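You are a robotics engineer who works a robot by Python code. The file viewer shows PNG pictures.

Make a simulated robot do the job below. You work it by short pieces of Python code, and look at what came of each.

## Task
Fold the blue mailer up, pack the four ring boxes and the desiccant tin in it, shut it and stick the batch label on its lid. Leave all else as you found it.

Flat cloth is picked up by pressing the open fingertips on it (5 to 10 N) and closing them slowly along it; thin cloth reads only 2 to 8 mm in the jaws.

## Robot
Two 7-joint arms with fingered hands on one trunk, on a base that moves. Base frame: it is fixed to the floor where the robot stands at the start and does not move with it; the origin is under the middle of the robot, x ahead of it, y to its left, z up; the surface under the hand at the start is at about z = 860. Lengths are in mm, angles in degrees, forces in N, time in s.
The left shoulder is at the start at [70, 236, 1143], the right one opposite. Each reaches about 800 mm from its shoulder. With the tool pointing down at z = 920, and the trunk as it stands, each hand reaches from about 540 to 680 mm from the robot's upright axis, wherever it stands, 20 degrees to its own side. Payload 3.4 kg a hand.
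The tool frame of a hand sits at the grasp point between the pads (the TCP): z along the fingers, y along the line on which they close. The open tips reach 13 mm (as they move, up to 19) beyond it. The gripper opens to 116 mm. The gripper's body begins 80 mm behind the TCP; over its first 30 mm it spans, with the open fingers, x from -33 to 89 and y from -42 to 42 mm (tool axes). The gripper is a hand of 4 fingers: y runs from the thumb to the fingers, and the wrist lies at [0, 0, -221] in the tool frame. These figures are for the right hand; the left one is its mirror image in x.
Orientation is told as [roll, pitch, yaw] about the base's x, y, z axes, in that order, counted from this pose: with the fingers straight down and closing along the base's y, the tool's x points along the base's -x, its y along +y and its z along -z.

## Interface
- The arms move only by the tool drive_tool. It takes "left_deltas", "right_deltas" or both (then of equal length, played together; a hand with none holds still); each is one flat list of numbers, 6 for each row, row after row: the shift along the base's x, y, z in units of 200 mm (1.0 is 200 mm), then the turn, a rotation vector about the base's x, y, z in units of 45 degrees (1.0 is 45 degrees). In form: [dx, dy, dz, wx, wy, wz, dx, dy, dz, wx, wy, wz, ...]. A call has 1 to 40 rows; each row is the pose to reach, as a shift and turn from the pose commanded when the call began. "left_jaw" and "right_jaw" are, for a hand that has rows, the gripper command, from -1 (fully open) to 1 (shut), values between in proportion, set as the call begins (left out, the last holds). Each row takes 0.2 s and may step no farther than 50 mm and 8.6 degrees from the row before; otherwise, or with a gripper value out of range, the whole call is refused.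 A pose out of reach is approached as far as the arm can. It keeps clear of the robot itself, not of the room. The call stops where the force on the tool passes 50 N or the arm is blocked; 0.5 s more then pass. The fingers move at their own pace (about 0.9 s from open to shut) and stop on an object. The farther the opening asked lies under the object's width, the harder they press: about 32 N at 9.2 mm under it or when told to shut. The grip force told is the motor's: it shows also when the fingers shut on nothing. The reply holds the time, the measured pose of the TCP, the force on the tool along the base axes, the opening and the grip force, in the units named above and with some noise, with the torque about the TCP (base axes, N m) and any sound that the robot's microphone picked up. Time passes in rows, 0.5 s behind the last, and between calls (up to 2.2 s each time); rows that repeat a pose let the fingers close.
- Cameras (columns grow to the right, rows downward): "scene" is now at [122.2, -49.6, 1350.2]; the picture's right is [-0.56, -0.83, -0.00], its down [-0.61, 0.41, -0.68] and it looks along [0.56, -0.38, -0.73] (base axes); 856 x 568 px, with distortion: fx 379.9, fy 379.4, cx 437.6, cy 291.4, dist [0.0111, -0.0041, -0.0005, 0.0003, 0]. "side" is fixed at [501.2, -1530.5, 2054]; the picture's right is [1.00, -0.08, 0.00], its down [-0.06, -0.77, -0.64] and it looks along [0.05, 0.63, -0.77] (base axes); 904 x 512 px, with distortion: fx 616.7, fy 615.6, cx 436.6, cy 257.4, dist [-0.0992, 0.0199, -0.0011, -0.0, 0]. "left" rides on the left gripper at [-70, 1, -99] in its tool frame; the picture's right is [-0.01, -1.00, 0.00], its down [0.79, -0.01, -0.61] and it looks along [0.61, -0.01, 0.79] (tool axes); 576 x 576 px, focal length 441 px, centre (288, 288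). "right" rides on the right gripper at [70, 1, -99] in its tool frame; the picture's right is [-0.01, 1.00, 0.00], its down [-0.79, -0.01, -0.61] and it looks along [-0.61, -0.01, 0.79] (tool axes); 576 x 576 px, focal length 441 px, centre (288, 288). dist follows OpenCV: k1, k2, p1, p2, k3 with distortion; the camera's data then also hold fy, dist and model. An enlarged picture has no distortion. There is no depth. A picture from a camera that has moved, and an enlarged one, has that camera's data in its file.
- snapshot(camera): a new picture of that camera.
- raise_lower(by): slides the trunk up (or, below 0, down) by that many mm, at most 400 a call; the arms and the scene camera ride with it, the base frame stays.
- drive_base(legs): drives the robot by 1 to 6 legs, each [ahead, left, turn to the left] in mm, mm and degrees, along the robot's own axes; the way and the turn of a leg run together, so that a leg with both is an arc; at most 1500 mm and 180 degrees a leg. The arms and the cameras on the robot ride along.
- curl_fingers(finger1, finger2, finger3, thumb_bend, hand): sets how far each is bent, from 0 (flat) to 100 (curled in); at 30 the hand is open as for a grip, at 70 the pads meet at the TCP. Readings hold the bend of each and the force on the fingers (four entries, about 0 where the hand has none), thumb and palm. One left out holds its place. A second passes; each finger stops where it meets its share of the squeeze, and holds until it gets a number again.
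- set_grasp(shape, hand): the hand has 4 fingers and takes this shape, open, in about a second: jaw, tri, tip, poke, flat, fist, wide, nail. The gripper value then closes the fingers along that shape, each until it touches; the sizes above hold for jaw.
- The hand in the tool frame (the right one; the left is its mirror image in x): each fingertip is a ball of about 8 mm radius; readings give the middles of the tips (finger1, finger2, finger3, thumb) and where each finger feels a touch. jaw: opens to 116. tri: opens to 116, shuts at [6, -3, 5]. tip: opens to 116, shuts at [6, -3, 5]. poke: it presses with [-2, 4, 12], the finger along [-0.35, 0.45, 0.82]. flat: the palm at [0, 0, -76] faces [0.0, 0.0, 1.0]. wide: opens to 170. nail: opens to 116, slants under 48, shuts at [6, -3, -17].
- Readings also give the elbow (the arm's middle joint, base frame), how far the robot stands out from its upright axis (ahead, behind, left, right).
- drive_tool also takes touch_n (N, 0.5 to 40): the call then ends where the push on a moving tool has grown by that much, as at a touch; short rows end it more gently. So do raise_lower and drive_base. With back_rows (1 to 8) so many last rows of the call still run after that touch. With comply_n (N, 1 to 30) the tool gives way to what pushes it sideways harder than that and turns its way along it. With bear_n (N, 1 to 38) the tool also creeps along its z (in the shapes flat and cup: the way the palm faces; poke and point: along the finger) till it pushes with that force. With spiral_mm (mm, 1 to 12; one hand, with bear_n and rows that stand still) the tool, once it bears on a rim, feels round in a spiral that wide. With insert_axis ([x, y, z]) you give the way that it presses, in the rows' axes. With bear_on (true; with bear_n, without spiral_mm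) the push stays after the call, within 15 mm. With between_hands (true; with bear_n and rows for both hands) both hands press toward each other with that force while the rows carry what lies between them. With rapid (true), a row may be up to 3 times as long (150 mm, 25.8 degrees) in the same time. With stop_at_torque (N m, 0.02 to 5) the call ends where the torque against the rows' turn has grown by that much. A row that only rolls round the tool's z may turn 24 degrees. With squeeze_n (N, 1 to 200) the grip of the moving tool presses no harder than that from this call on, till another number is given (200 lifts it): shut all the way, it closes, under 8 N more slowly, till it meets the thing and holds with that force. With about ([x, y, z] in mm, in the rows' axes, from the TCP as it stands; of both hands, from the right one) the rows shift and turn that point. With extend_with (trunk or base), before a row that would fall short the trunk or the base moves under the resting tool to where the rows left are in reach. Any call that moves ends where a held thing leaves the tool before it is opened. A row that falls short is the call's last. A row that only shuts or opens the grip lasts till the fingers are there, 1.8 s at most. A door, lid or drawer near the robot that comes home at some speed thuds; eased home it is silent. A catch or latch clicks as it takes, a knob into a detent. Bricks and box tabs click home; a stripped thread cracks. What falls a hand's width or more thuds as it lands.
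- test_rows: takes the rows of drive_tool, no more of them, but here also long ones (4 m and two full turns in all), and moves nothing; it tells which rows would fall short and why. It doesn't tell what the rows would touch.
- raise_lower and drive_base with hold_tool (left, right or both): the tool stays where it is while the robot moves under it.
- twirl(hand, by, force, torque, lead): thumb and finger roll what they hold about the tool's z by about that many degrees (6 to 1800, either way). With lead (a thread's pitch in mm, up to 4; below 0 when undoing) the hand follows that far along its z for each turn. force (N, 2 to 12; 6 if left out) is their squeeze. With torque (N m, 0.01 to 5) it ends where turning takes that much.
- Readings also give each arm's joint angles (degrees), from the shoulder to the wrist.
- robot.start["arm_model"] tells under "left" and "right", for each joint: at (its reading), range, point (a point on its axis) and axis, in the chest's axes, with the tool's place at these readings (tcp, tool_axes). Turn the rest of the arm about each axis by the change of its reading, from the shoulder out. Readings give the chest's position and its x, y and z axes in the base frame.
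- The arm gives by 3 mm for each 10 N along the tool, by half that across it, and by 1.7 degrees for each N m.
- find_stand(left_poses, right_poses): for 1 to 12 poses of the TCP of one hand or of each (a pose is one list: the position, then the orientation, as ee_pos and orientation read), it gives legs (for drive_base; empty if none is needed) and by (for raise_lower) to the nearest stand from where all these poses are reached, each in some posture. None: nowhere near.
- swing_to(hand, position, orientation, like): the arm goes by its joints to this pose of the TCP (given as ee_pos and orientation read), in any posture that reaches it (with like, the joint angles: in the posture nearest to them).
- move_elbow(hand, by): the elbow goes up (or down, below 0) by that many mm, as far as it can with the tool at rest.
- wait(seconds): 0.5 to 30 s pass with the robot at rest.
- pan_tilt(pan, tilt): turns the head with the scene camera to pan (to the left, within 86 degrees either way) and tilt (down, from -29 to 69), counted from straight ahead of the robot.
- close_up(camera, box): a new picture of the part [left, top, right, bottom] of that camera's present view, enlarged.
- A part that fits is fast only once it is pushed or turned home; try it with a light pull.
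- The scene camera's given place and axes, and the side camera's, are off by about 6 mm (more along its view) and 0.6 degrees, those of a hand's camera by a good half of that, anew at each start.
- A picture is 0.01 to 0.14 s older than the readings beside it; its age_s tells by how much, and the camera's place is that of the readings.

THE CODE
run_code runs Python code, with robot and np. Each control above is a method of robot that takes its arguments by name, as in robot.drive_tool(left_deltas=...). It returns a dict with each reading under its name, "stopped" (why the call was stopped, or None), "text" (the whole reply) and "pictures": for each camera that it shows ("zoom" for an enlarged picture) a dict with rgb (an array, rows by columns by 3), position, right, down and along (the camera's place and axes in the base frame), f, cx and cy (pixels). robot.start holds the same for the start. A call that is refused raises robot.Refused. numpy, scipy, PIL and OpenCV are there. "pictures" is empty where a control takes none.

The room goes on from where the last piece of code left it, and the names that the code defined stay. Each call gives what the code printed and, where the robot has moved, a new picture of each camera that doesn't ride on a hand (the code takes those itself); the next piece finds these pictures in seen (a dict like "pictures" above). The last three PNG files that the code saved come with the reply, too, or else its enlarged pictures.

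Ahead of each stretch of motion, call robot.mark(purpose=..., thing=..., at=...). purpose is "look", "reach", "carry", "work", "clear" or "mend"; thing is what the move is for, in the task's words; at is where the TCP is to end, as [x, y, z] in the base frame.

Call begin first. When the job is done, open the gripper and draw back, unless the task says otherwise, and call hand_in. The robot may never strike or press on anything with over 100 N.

Request:
begin()

```text
The code runs in /workdir/runs/start0.
clock: 0.0
left_ee_pos: [450.7, -80.5, 1098.0]
left_orientation: [0.0, -0.1, 0.0]
left_contact_force: [0.2, 0.5, 0.0]
left_torque: [0.0, 0.01, 0.0]
left_width: 115.6
left_grasp_force: 0.1
left_shape: jaw
left_bend: [30.0, 30.0, 30.0, 30.0]
left_finger forces: [0.0, 0.0, 0.1, 0.1, 0.0, 0.1]
left_fingertips: [[-19.7, 66.0, 5.4], [18.1, 65.9, 5.1], [18.9, -65.9, 5.0], [-18.7, -65.7, 5.0]]
left_joint angles: [108.3, -4.6, -80.0, 62.5, -77.3, 105.5, -19.5]
left_elbow: [325.8, 188.2, 1230.9]
right_ee_pos: [367.1, -387.2, 1062.6]
right_orientation: [0.1, 0.1, 0.0]
right_contact_force: [0.2, -0.2, 0.3]
right_torque: [0.03, 0.0, 0.03]
right_width: 115.9
right_grasp_force: 0.0
right_shape: jaw
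right_bend: [30.0, 30.0, 30.0, 30.0]
right_finger forces: [0.0, 0.1, 0.2, 0.0, 0.0, 0.0]
right_fingertips: [[18.3, 66.1, 4.2], [-18.9, 66.0, 4.6], [-19.0, -66.4, 5.5], [19.3, -65.6, 5.3]]
right_joint angles: [8.3, 106.7, 9.3, 114.8, -67.3, 98.4, 116.6]
right_elbow: [83.5, -496.9, 1232.6]
trunk travel left (down, up): [-650.0, 290.0]
robot x, y, heading: [-4.7, -0.1, -0.1]
stands out: [547.0, 263.0, 291.0, 570.0]
chest position: [3.0, -1.7, 1142.5]
chest axes: [[1.0, 0.0, -0.0024], [0.0, 1.0, 0.0018], [0.0024, -0.0018, 1.0]]
head pan, tilt: [-34.3, 47.1]
at 0 s; pictures: scene, side
```

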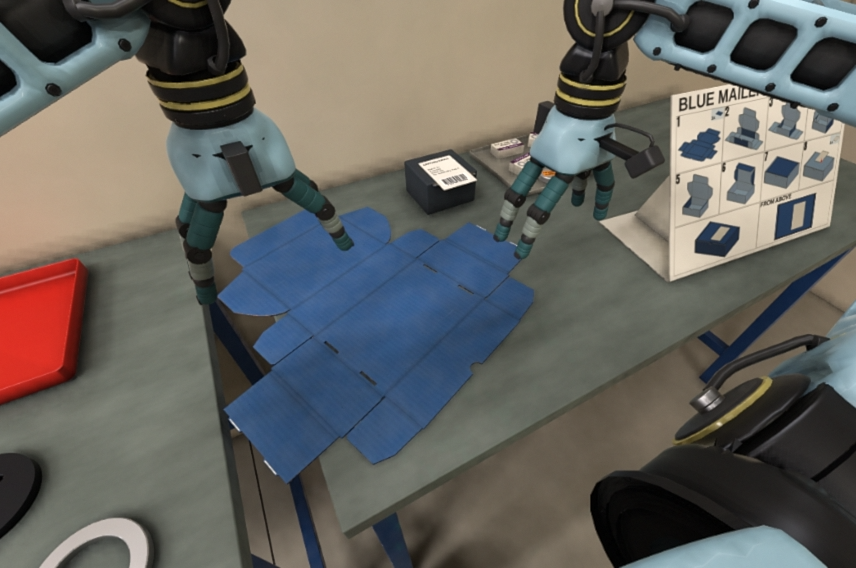

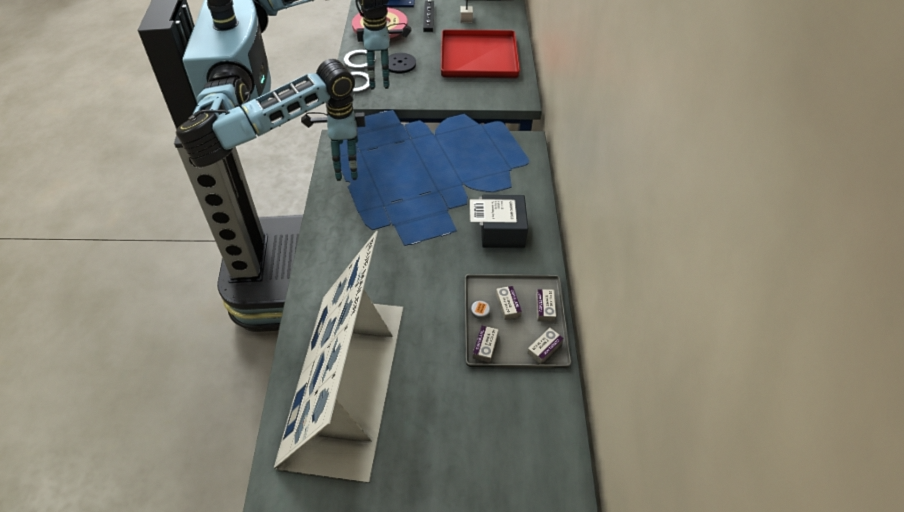

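```python
print(robot.start.keys())
print(robot.start.get('text'))
from PIL import Image
def save(p,name):
    Image.fromarray(p['rgb']).save(name)
r=robot.close_up(camera='scene',box=[660,80,856,290]); save(r['pictures']['zoom'],'a.png'); print(r['text'])
r=robot.close_up(camera='side',box=[330,95,550,255]); save(r['pictures']['zoom'],'b.png')
r=robot.close_up(camera='side',box=[440,180,600,380]); save(r['pictures']['zoom'],'c.png')
print({k:(v if k!='rgb' else v.shape) for k,v in r['pictures']['zoom'].items()})
print(robot.start['arm_model'])
```

```text
dict_keys(['stopped', 'text', 'clock', 'left_ee_pos', 'left_orientation', 'left_contact_force', 'left_torque', 'left_width', 'left_grasp_force', 'left_shape', 'left_bend', 'left_finger forces', 'left_fingertips', 'left_joint angles', 'left_elbow', 'right_ee_pos', 'right_orientation', 'right_contact_force', 'right_torque', 'right_width', 'right_grasp_force', 'right_shape', 'right_bend', 'right_finger forces', 'right_fingertips', 'right_joint angles', 'right_elbow', 'trunk travel left (down, up)', 'robot x, y, heading', 'stands out', 'chest position', 'chest axes', 'head pan, tilt', 'pictures', 'arm_model'])
clock: 0.0
left_ee_pos: [450.7, -80.5, 1098.0]
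left_orientation: [0.0, -0.1, 0.0]
left_contact_force: [0.2, 0.5, 0.0]
left_torque: [0.0, 0.01, 0.0]
left_width: 115.6
left_grasp_force: 0.1
left_shape: jaw
left_bend: [30.0, 30.0, 30.0, 30.0]
left_finger forces: [0.0, 0.0, 0.1, 0.1, 0.0, 0.1]
left_fingertips: [[-19.7, 66.0, 5.4], [18.1, 65.9, 5.1], [18.9, -65.9, 5.0], [-18.7, -65.7, 5.0]]
left_joint angles: [108.3, -4.6, -80.0, 62.5, -77.3, 105.5, -19.5]
left_elbow: [325.8, 188.2, 1230.9]
right_ee_pos: [367.1, -387.2, 1062.6]
right_orientation: [0.1, 0.1, 0.0]
right_contact_force: [0.2, -0.2, 0.3]
right_torque: [0.03, 0.0, 0.03]
right_width: 115.9
right_grasp_force: 0.0
right_shape: jaw
right_bend: [30.0, 30.0, 30.0, 30.0]
right_finger forces: [0.0, 0.1, 0.2, 0.0, 0.0, 0.0]
right_fingertips: [[18.3, 66.1, 4.2], [-18.9, 66.0, 4.6], [-19.0, -66.4, 5.5], [19.3, -65.6, 5.3]]
right_joint angles: [8.3, 106.7, 9.3, 114.8, -67.3, 98.4, 116.6]
right_elbow: [83.5, -496.9, 1232.6]
trunk travel left (down, up): [-650.0, 290.0]
robot x, y, heading: [-4.7, -0.1, -0.1]
stands out: [547.0, 263.0, 291.0, 570.0]
chest position: [3.0, -1.7, 1142.5]
chest axes: [[1.0, 0.0, -0.0024], [0.0, 1.0, 0.0018], [0.0024, -0.0018, 1.0]]
head pan, tilt: [-34.3, 47.1]
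2.72 times; it has an f, cx and cy of its own
{'position': array([  501.2, -1530.5,  2054. ]), 'right': array([ 0.9969, -0.079 ,  0.    ]), 'down': array([-0.061 , -0.7697, -0.6355]), 'along': array([ 0.0502,  0.6336, -0.7721]), 'f': 1563.1, 'cx': 238.1, 'cy': 197.8, 'age_s': 0.082, 'rgb': (513, 904, 3)}
{'left': {'at': [108.28, -4.65, -79.99, 62.48, -77.33, 105.51, -19.54], 'range': [[-66.0, 170.0], [-23.0, 147.0], [-147.0, 147.0], [2.0, 144.0], [-164.0, 164.0], [-115.0, 115.0], [-172.0, 172.0]], 'point': [[67.3, 171.3, -0.1], [67.3, 238.2, -0.2], [144.9, 231.6, 25.7], [322.2, 188.0, 90.0], [379.2, 110.9, 122.5], [445.5, -76.4, 178.4], [445.7, -76.5, 123.4]], 'axis': [[0.0, -1.0, 0.0018], [-0.3158, 0.0017, 0.9488], [-0.9457, 0.0804, -0.315], [0.2977, -0.1749, -0.9385], [-0.3212, 0.9074, -0.271], [0.9424, 0.3344, 0.0028], [-0.0039, 0.0025, 1.0]], 'slides': [False, False, False, False, False, False, False], 'tcp': [446.3, -77.0, -43.0], 'tool_axes': [[-1.0, 0.0, -0.0039], [0.0, 1.0, -0.0025], [0.0039, -0.0025, -1.0]]}, 'right': {'at': [8.27, 106.73, 9.27, 114.83, -67.33, 98.44, 116.65], 'range': [[-66.0, 170.0], [-23.0, 147.0], [-147.0, 147.0], [2.0, 144.0], [-164.0, 164.0], [-115.0, 115.0], [-172.0, 172.0]], 'point': [[67.3, -167.1, 0.6], [67.3, -234.0, 0.7], [63.9, -312.5, 24.2], [83.1, -494.4, 87.6], [179.3, -475.6, 113.1], [361.6, -383.8, 143.8], [361.8, -384.0, 88.8]], 'axis': [[0.0, -1.0, 0.0018], [-0.9893, -0.0003, -0.1461], [-0.0421, -0.9571, 0.2866], [-0.2975, 0.2858, 0.9109], [0.8833, 0.4446, 0.149], [-0.4491, 0.8935, -0.004], [0.0037, -0.0026, -1.0]], 'slides': [False, False, False, False, False, False, False], 'tcp': [362.4, -384.4, -77.6], 'tool_axes': [[-1.0, -0.0006, -0.0037], [-0.0006, 1.0, -0.0026], [0.0037, -0.0026, -1.0]]}}
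at 0 s; pictures: a.png, b.png, c.png
```

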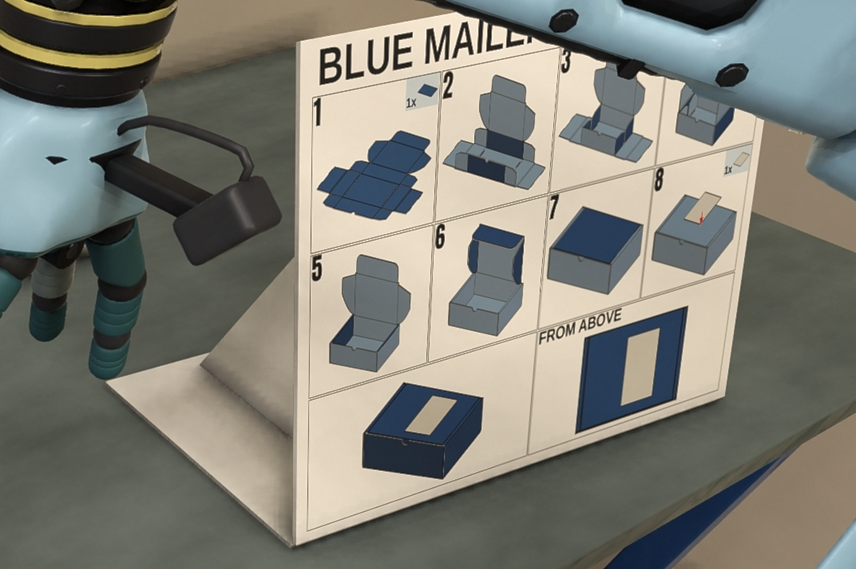

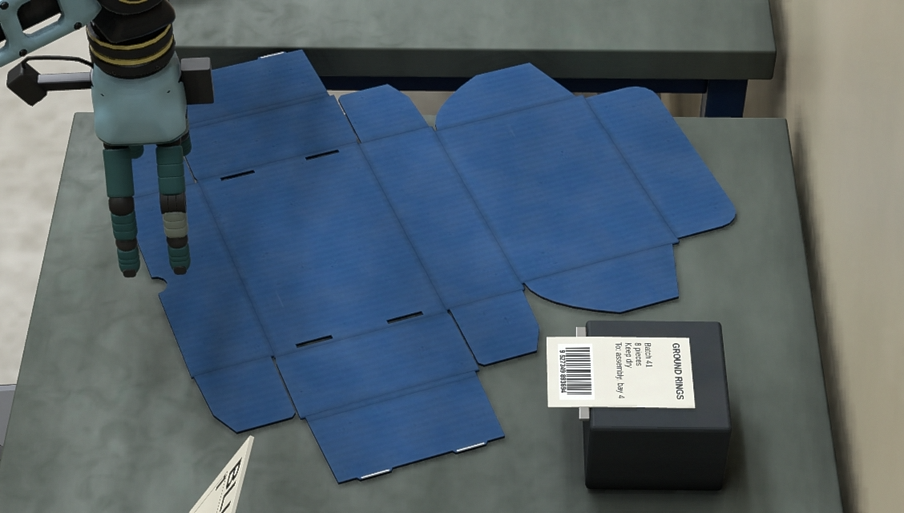

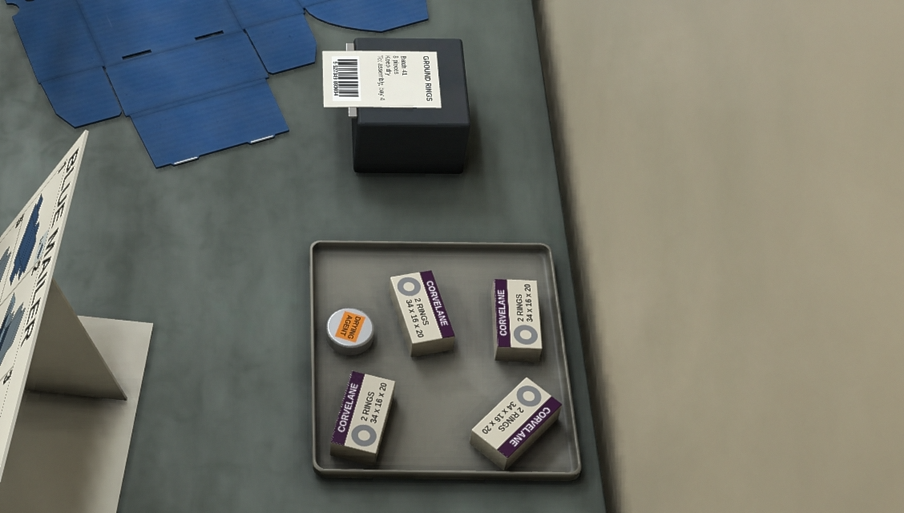

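```python
r=robot.close_up(camera='scene',box=[670,95,790,175]); save(r['pictures']['zoom'],'a.png'); print(r['text'])
r=robot.close_up(camera='scene',box=[745,85,856,160]); save(r['pictures']['zoom'],'b.png')
r=robot.close_up(camera='scene',box=[670,140,840,255]); save(r['pictures']['zoom'],'c.png')
```

```text
7.13 times; it has an f, cx and cy of its own
at 0 s; pictures: a.png, b.png, c.png
```

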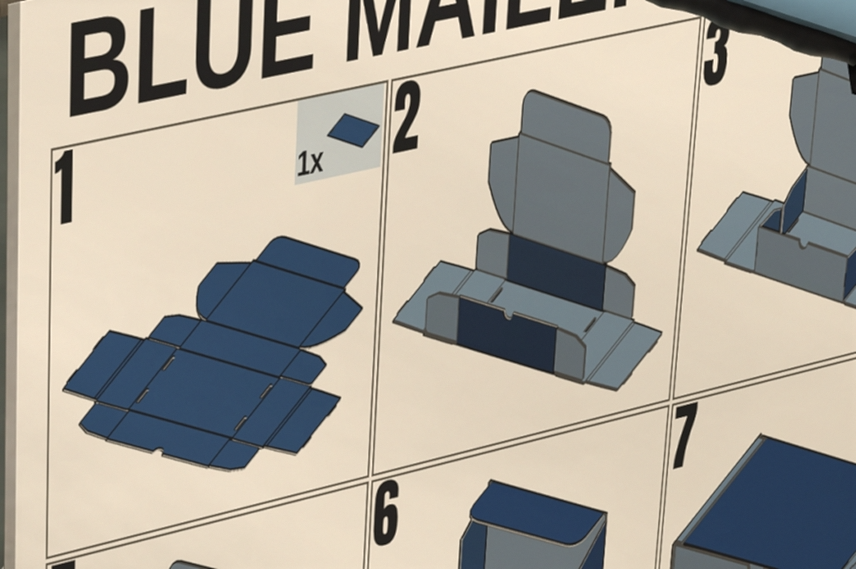

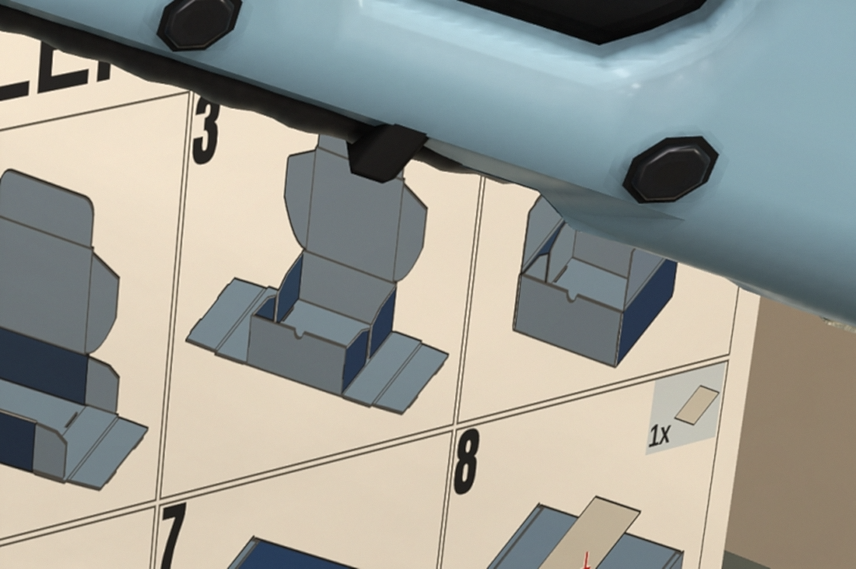

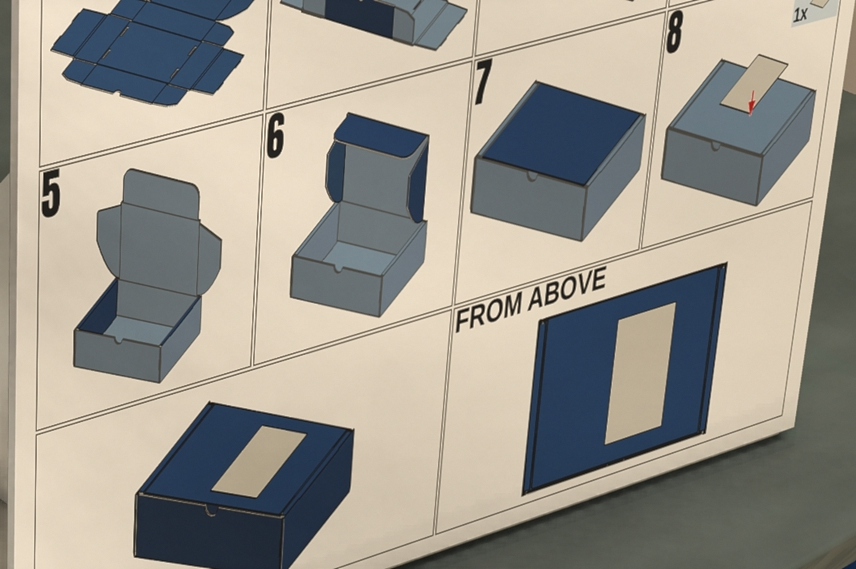

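```python
r=robot.snapshot(camera='left'); L0=r['pictures']['left']; save(L0,'a.png'); print(r['text'])
r=robot.snapshot(camera='right'); R0=r['pictures']['right']; save(R0,'b.png')
r=robot.close_up(camera='scene',box=[150,190,600,500]); Z0=r['pictures']['zoom']; save(Z0,'c.png')
for p in (L0,R0,Z0,robot.start['pictures']['scene']): print({k:(v if k!='rgb' else v.shape) for k,v in p.items()})
```

```text
taken
{'position': array([ 520.5,  -79. , 1197.3]), 'right': array([ 0.0095, -1.    , -0.0014]), 'down': array([-0.7937, -0.0084,  0.6082]), 'along': array([-0.6082, -0.0046, -0.7938]), 'f': 441.1, 'cx': 288.0, 'cy': 288.0, 'age_s': 0.032, 'rgb': (576, 576, 3)}
{'position': array([ 297.7, -388.2, 1161.7]), 'right': array([8.4e-03, 1.0e+00, 7.0e-04]), 'down': array([ 0.7957, -0.007 ,  0.6057]), 'along': array([ 0.6056, -0.0046, -0.7957]), 'f': 441.1, 'cx': 288.0, 'cy': 288.0, 'age_s': 0.037, 'rgb': (576, 576, 3)}
{'position': array([ 122.2,  -49.6, 1350.2]), 'right': array([-5.633e-01, -8.262e-01, -2.000e-04]), 'down': array([-0.607 ,  0.414 , -0.6784]), 'along': array([ 0.5606, -0.382 , -0.7347]), 'f': 697.2, 'cx': 542.0, 'cy': 186.0, 'age_s': 0.027, 'rgb': (569, 856, 3)}
{'position': array([ 122.2,  -49.6, 1350.2]), 'right': array([-5.633e-01, -8.262e-01, -2.000e-04]), 'down': array([-0.607 ,  0.414 , -0.6784]), 'along': array([ 0.5606, -0.382 , -0.7347]), 'f': 379.9, 'cx': 437.6, 'cy': 291.4, 'fy': 379.4, 'dist': array([ 0.0111, -0.0041, -0.0005,  0.0003,  0.    ]), 'model': 'radial', 'age_s': 0.027, 'rgb': (568, 856, 3)}
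at 0 s; pictures: a.png, b.png, c.png
```

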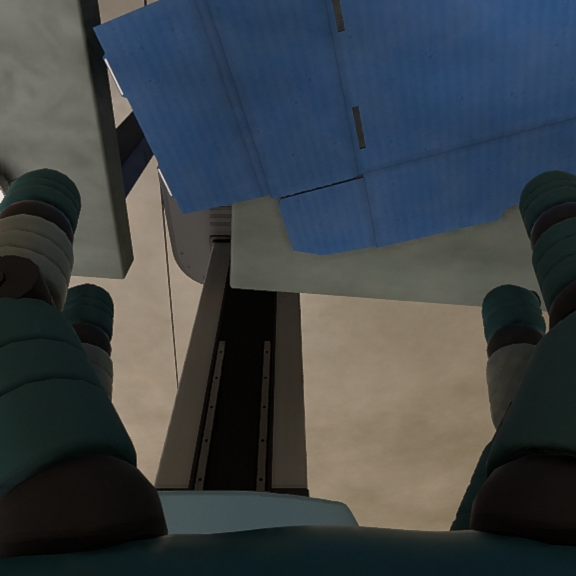

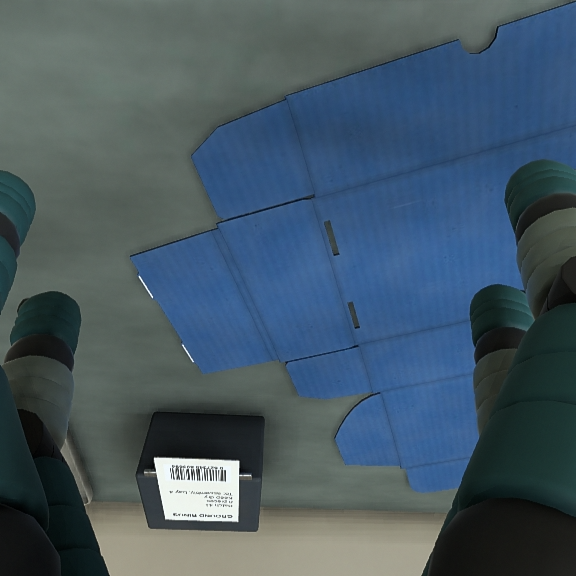

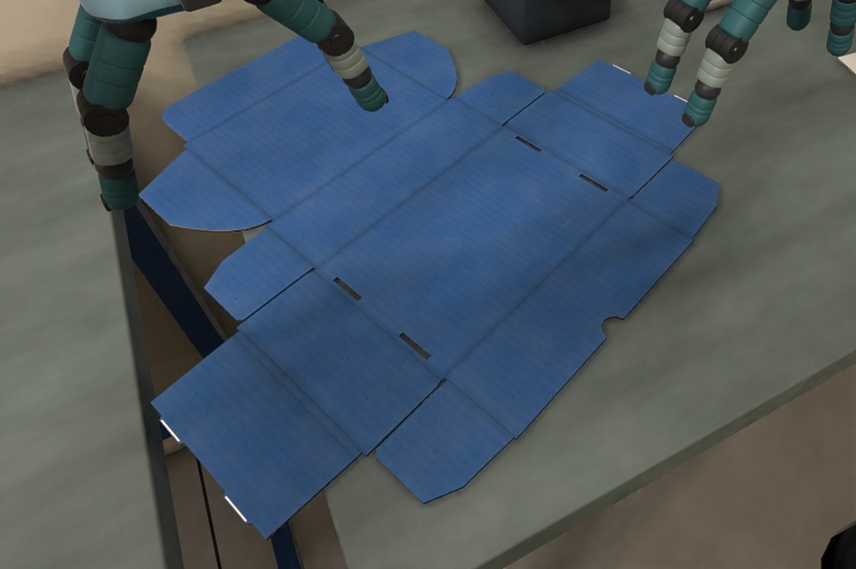

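```python
import cv2
from scipy.spatial.transform import Rotation as Rot
np.set_printoptions(precision=1,suppress=True,linewidth=160)
def ray(p,u,v):
    if 'dist' in p:
        K=np.array([[p['f'],0,p['cx']],[0,p.get('fy',p['f']),p['cy']],[0,0,1]])
        x,y=cv2.undistortPoints(np.array([[[u,v]]],float),K,np.array(p['dist']))[0,0]
    else:
        x,y=(u-p['cx'])/p['f'],(v-p['cy'])/p['f']
    d=np.array(p['right'])*x+np.array(p['down'])*y+np.array(p['along'])
    return np.array(p['position']),d/np.linalg.norm(d)
def onz(p,u,v,z):
    o,d=ray(p,u,v); return o+d*(z-o[2])/d[2]
def proj(p,P):
    P=np.atleast_2d(np.array(P,float))-p['position']
    c=np.stack([P@p['right'],P@p['down'],P@p['along']],1)
    x=c[:,0]/c[:,2]; y=c[:,1]/c[:,2]
    if 'dist' in p:
        k1,k2,p1,p2,k3=p['dist']; r2=x*x+y*y; f=1+k1*r2+k2*r2*r2+k3*r2**3
        x,y=x*f+2*p1*x*y+p2*(r2+2*x*x), y*f+p1*(r2+2*y*y)+2*p2*x*y
    return np.stack([x*p['f']+p['cx'],y*p.get('fy',p['f'])+p['cy']],1)
def tri(obs):
    A=np.zeros((3,3));b=np.zeros(3)
    rs=[ray(*o) for o in obs]
    for o,d in rs:
        M=np.eye(3)-np.outer(d,d);A+=M;b+=M@o
    X=np.linalg.solve(A,b)
    return X,np.array([np.linalg.norm(np.cross(X-o,d)) for o,d in rs])
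def ortho(p,x0,x1,y0,y1,z,s=1.5):
    # picture: up = +x, left = +y
    xs=np.arange(x1,x0,-1/s); ys=np.arange(y1,y0,-1/s)
    X,Y=np.meshgrid(xs,ys,indexing='ij')
    uv=proj(p,np.stack([X.ravel(),Y.ravel(),np.full(X.size,z)],1)).reshape(X.shape+(2,)).astype(np.float32)
    return cv2.remap(p['rgb'],uv[...,0],uv[...,1],cv2.INTER_CUBIC)
S0=robot.close_up(camera='side',box=[330,95,550,255])['pictures']['zoom']
pts={'wingR front':[(Z0,697,125),(R0,131,256),(S0,339,483)],
 'wingR back':[(Z0,599,60),(R0,202,373),(S0,505,437)],
 'base FR':[(Z0,630,199),(R0,314,197),(S0,273,356)],
 'base BR':[(Z0,502,125),(R0,358,346),(S0,448,309)],
 'base FL':[(Z0,445,380),(L0,363,177)],
 'base BL':[(Z0,315,268),(S0,360,142)],
 'wingL front':[(Z0,267,539),(L0,184,213)],
 'wingL back':[(Z0,151,403),(L0,94,28),(S0,302,50)],
 'lidflapR':[(Z0,416,31),(R0,336,436),(S0,620,312)],
}
for k,o in pts.items():
    X,e=tri(o); print(k,X,e,[onz(*a,862)[:2] for a in o])
save({'rgb':ortho(Z0,230,850,-560,120,862,1.4)},'a.png')
save({'rgb':ortho(S0,230,850,-560,120,862,1.4)},'b.png')
```

```text
wingR front [ 494.8 -507.6  852.3] [12.5 12.1  8.6] [array([ 475.3, -484.7]), array([ 492.1, -516.7]), array([ 500.2, -507. ])]
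wingR back [ 632.6 -473.6  860. ] [7.3 3.7 7.4] [array([ 620.1, -467.8]), array([ 631.9, -476.9]), array([ 637.9, -468.2])]
base FR [ 444.4 -365.9  858.8] [6.5 4.  8.8] [array([ 434.6, -362.2]), array([ 441.6, -370. ]), array([ 450.9, -360.8])]
base BR [ 599.4 -320.5  858.8] [5.2 2.9 6.7] [array([ 589.2, -317.7]), array([ 595.6, -324.1]), array([ 603.5, -316.1])]
base FL [ 374.2 -136.   856.2] [5.1 5.1] [array([ 370.7, -129.9]), array([ 376.5, -140.1])]
base BL [535.7 -86.5 856.8] [5.1 5.1] [array([525.4, -88.1]), array([539.2, -87.2])]
wingL front [339.3  15.3 855.4] [5.5 5.5] [array([337.5,  19.9]), array([342.7,   8. ])]
wingL back [482.6  56.3 858.6] [4.3 7.3 7.7] [array([477.1,  58.9]), array([478.4,  49.1]), array([489.7,  56.7])]
lidflapR [ 760.7 -325.6  860.5] [21.  14.1  8.8] [array([ 788.9, -321.1]), array([ 739.6, -336.7]), array([ 751.6, -331.5])]
at 0 s; pictures: a.png, b.png
```

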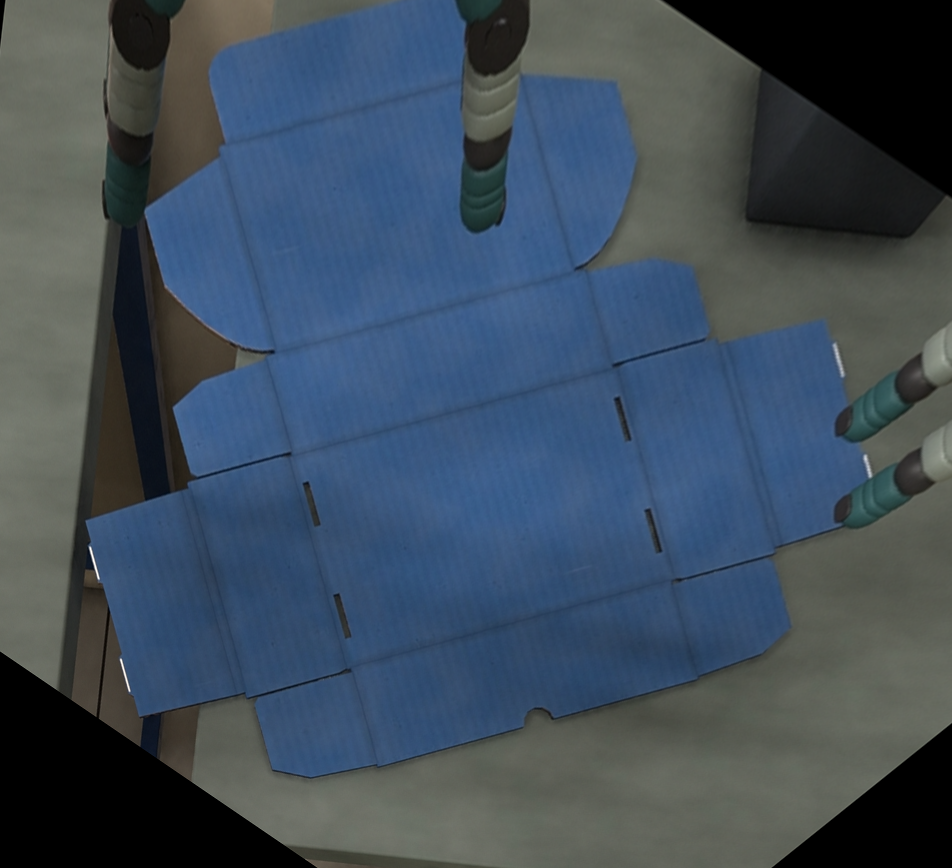

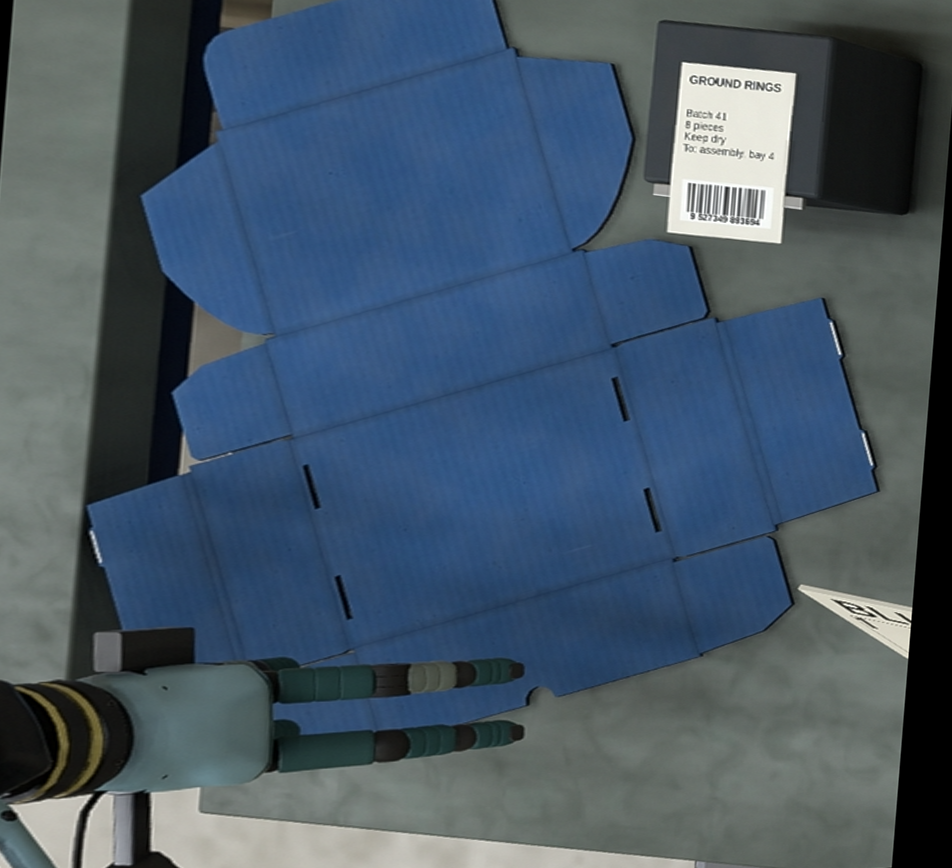

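```python
Ra=robot.close_up(camera='right',box=[110,90,390,370])['pictures']['zoom']; save(Ra,'a.png')
La=robot.close_up(camera='left',box=[80,0,400,320])['pictures']['zoom']; save(La,'b.png')
Za=robot.close_up(camera='scene',box=[215,350,425,490])['pictures']['zoom']; save(Za,'c.png')
```

```text
at 0 s; pictures: a.png, b.png, c.png
```

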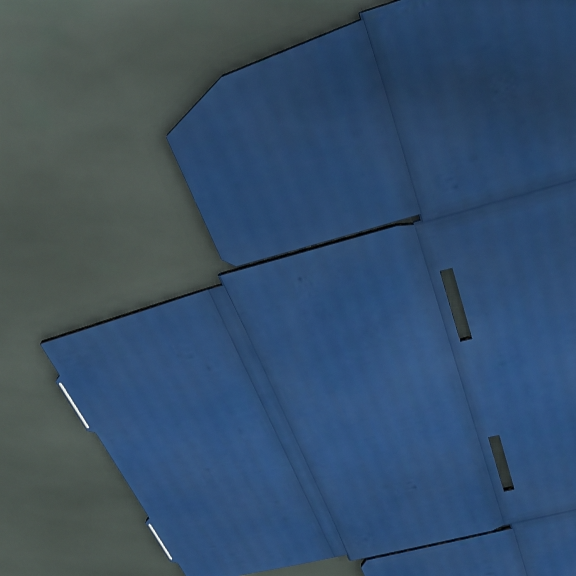

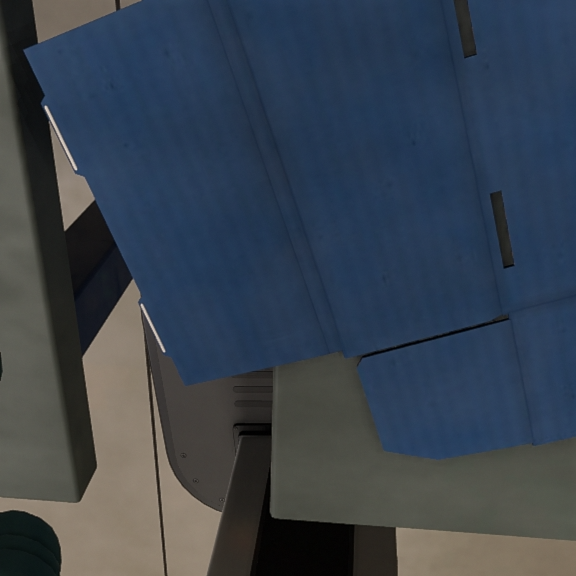

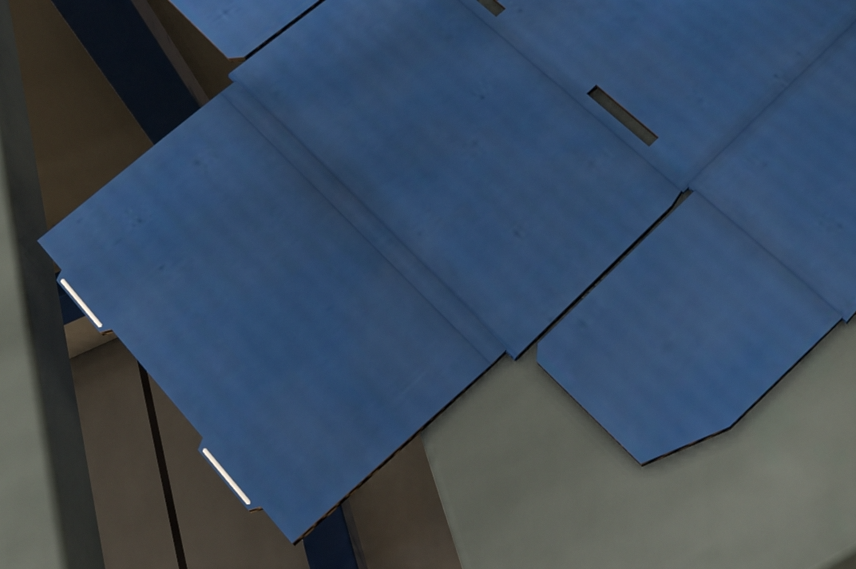

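```python
import time
p=robot.close_up(camera='scene',box=[480,170,630,270])['pictures']['zoom']; save(p,'a.png')
p=robot.close_up(camera='side',box=[310,110,400,190])['pictures']['zoom']; save(p,'b.png')
Sb=robot.close_up(camera='side',box=[290,0,590,170])['pictures']['zoom']; save(Sb,'c.png')
```

```text
at 0 s; pictures: a.png, b.png, c.png
```

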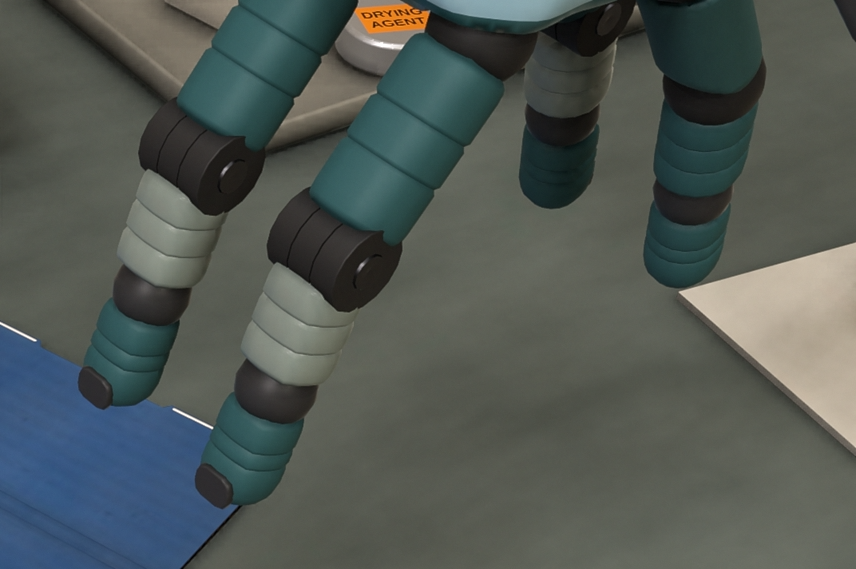

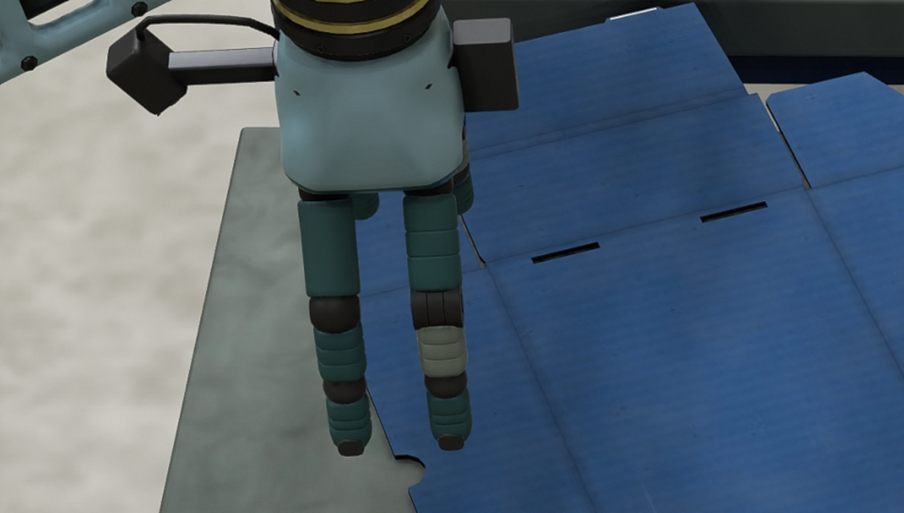

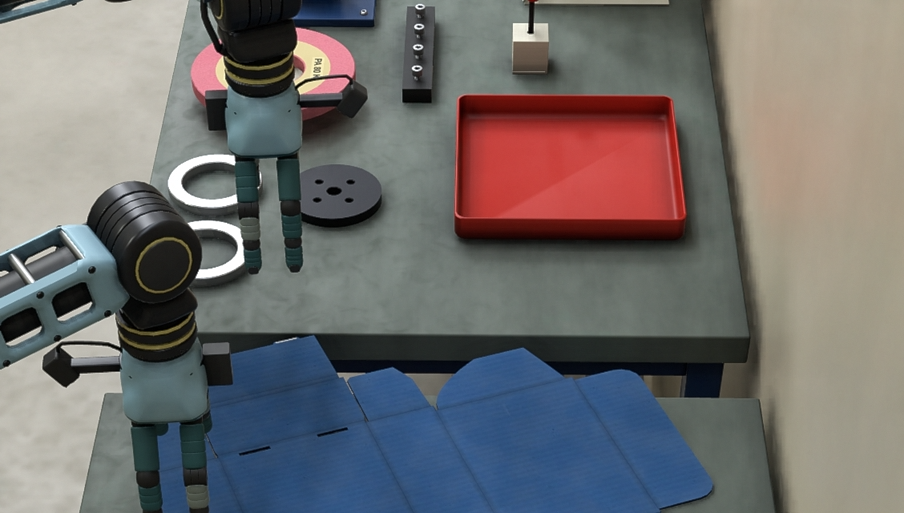

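```python
def tiles(cam,box,nx,ny):
    out=[];l,t,r_,b=box
    for i in range(nx):
        for j in range(ny):
            w=(r_-l)/nx;h=(b-t)/ny
            bb=[int(max(0,l+i*w-4)),int(max(0,t+j*h-4)),int(l+(i+1)*w+4),int(t+(j+1)*h+4)]
            out.append(robot.close_up(camera=cam,box=bb)['pictures']['zoom'])
    return out
class Frame:
    # box frame: a = toward the lid (ahead), b = to the left, origin = middle of the base
    def __init__(s,x,y,th,z=858.): s.o=np.array([x,y,z]); s.th=th; s.R=Rot.from_euler('z',th,degrees=True).as_matrix()
    def w(s,P): return np.array(P,float)@s.R.T+s.o
    def l(s,P): return (np.array(P,float)-s.o)@s.R
def orthoF(ps,F,a0,a1,b0,b1,z=0,s=2.0,grid=0):
    As=a1-(np.arange(int((a1-a0)*s))+.5)/s; Bs=b1-(np.arange(int((b1-b0)*s))+.5)/s
    A,B=np.meshgrid(As,Bs,indexing='ij')
    P=F.w(np.stack([A.ravel(),B.ravel(),np.full(A.size,z)],1))
    img=np.zeros(A.shape+(3,),np.uint8)
    for p in ps:
        uv=proj(p,P).reshape(A.shape+(2,)).astype(np.float32)
        H,W=p['rgb'].shape[:2]
        m=(uv[...,0]>1)&(uv[...,0]<W-2)&(uv[...,1]>1)&(uv[...,1]<H-2)&(((P-p['position'])@p['along']).reshape(A.shape)>0)
        img[m]=cv2.remap(p['rgb'],uv[...,0],uv[...,1],cv2.INTER_CUBIC)[m]
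    if grid:
        for a in np.arange(np.ceil(a0/grid)*grid,a1,grid):
            y=int((a1-a)*s); cv2.line(img,(0,y),(8,y),(255,255,0),1); cv2.putText(img,'%d'%a,(10,y+4),0,0.4,(255,255,0),1)
            for b in np.arange(np.ceil(b0/grid)*grid,b1,grid): cv2.circle(img,(int((b1-b)*s),y),1,(255,255,0),-1)
        for b in np.arange(np.ceil(b0/grid)*grid,b1,grid):
            x=int((b1-b)*s); cv2.putText(img,'%d'%b,(x-12,12),0,0.4,(255,255,0),1)
    return img
TS=tiles('scene',[205,195,545,490],2,3)
Fs=Frame(483,-225.5,15.5,858)
img=orthoF(TS,Fs,-180,400,-300,300,0,2.0)
img=np.clip(img.astype(float)*1.5,0,255).astype(np.uint8)
Image.fromarray(img).save('a.png')
TD=tiles('side',[335,100,540,255],2,2)
Fd=Frame(493,-224,15.5,858)
img=orthoF(TD,Fd,-180,400,-300,300,0,2.0)
img=np.clip(img.astype(float)*1.5,0,255).astype(np.uint8)
Image.fromarray(img).save('b.png')
```

```text
at 0 s; pictures: a.png, b.png
```

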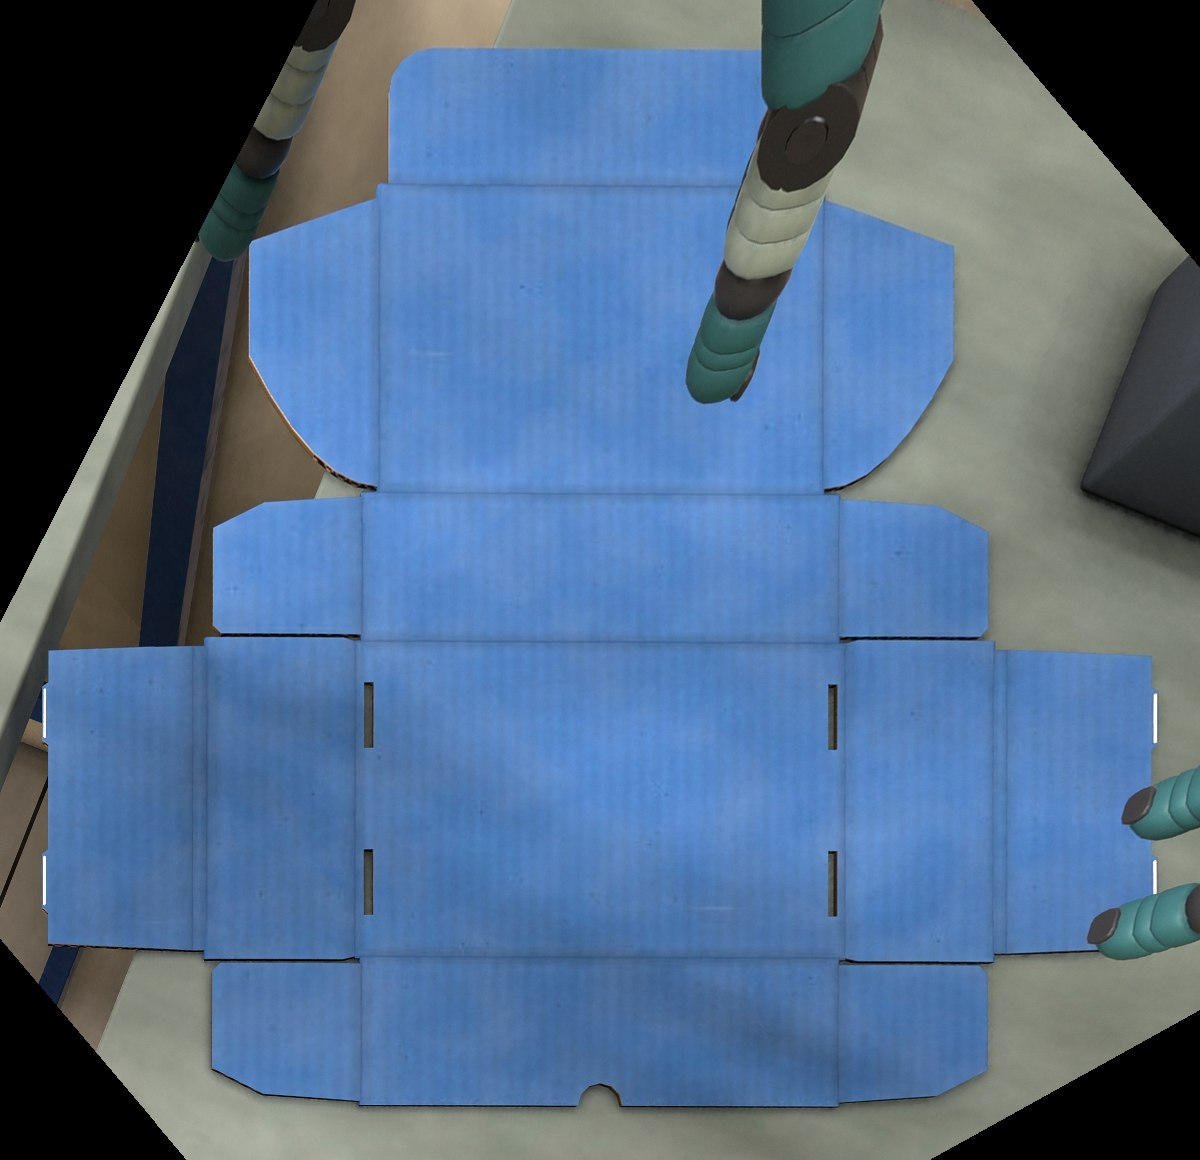

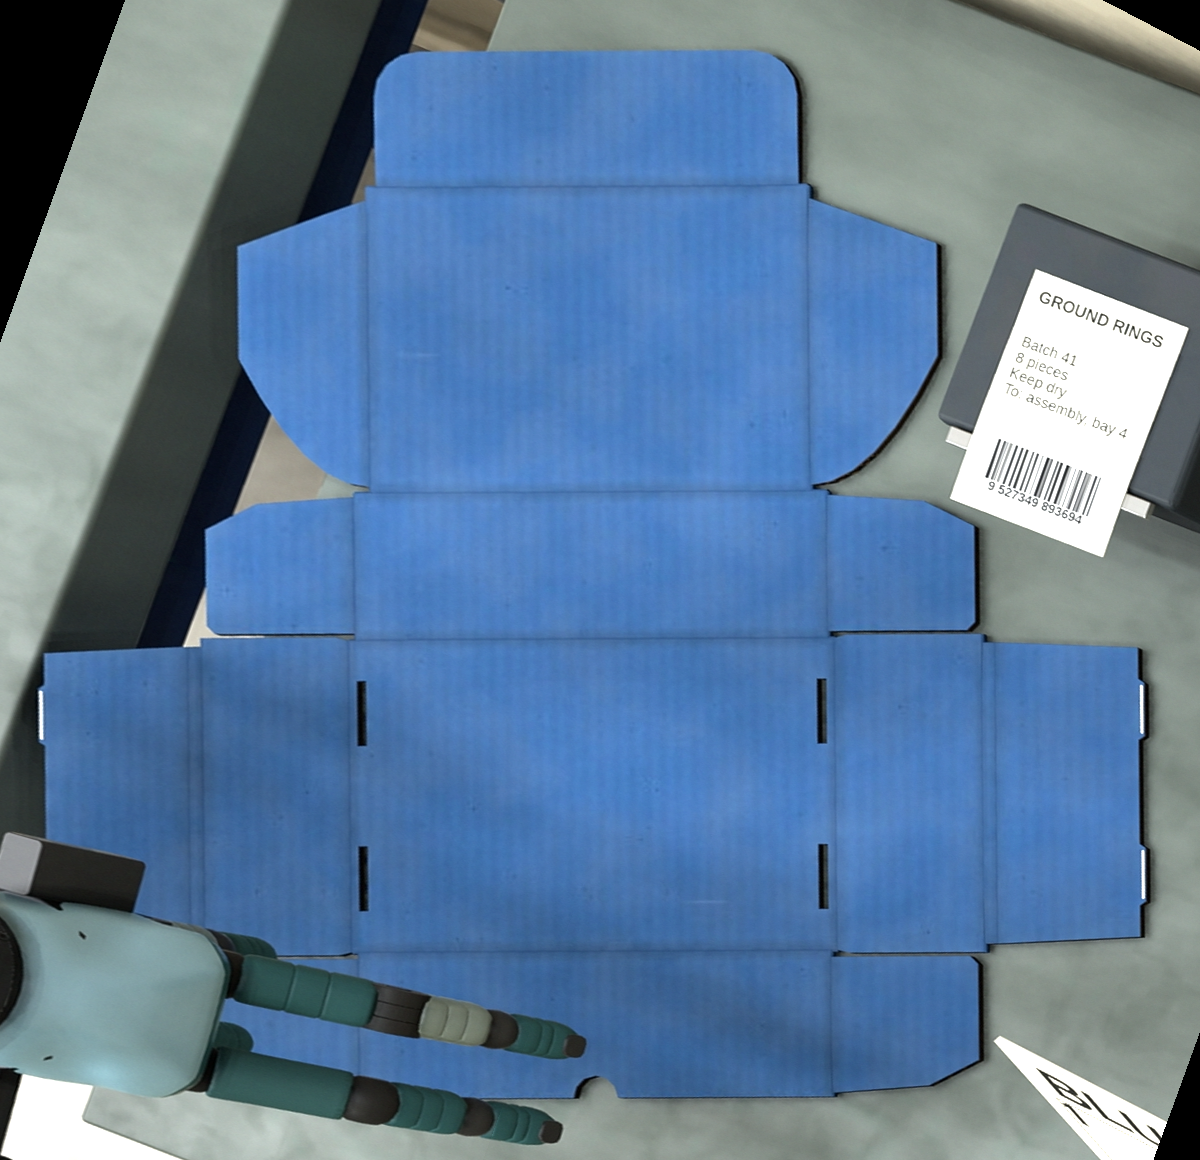

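```python
TR=tiles('right',[100,0,572,500],2,2)
TL=tiles('left',[80,0,572,280],2,1)
Fh=Frame(488,-228,15.5,858)
for nm,T in (('a',TR),('b',TL)):
    img=orthoF(T,Fh,-180,400,-300,300,0,2.0)
    img=np.clip(img.astype(float)*1.5,0,255).astype(np.uint8)
    Image.fromarray(img).save(nm+'.png')
```

```text
at 0 s; pictures: a.png, b.png
```

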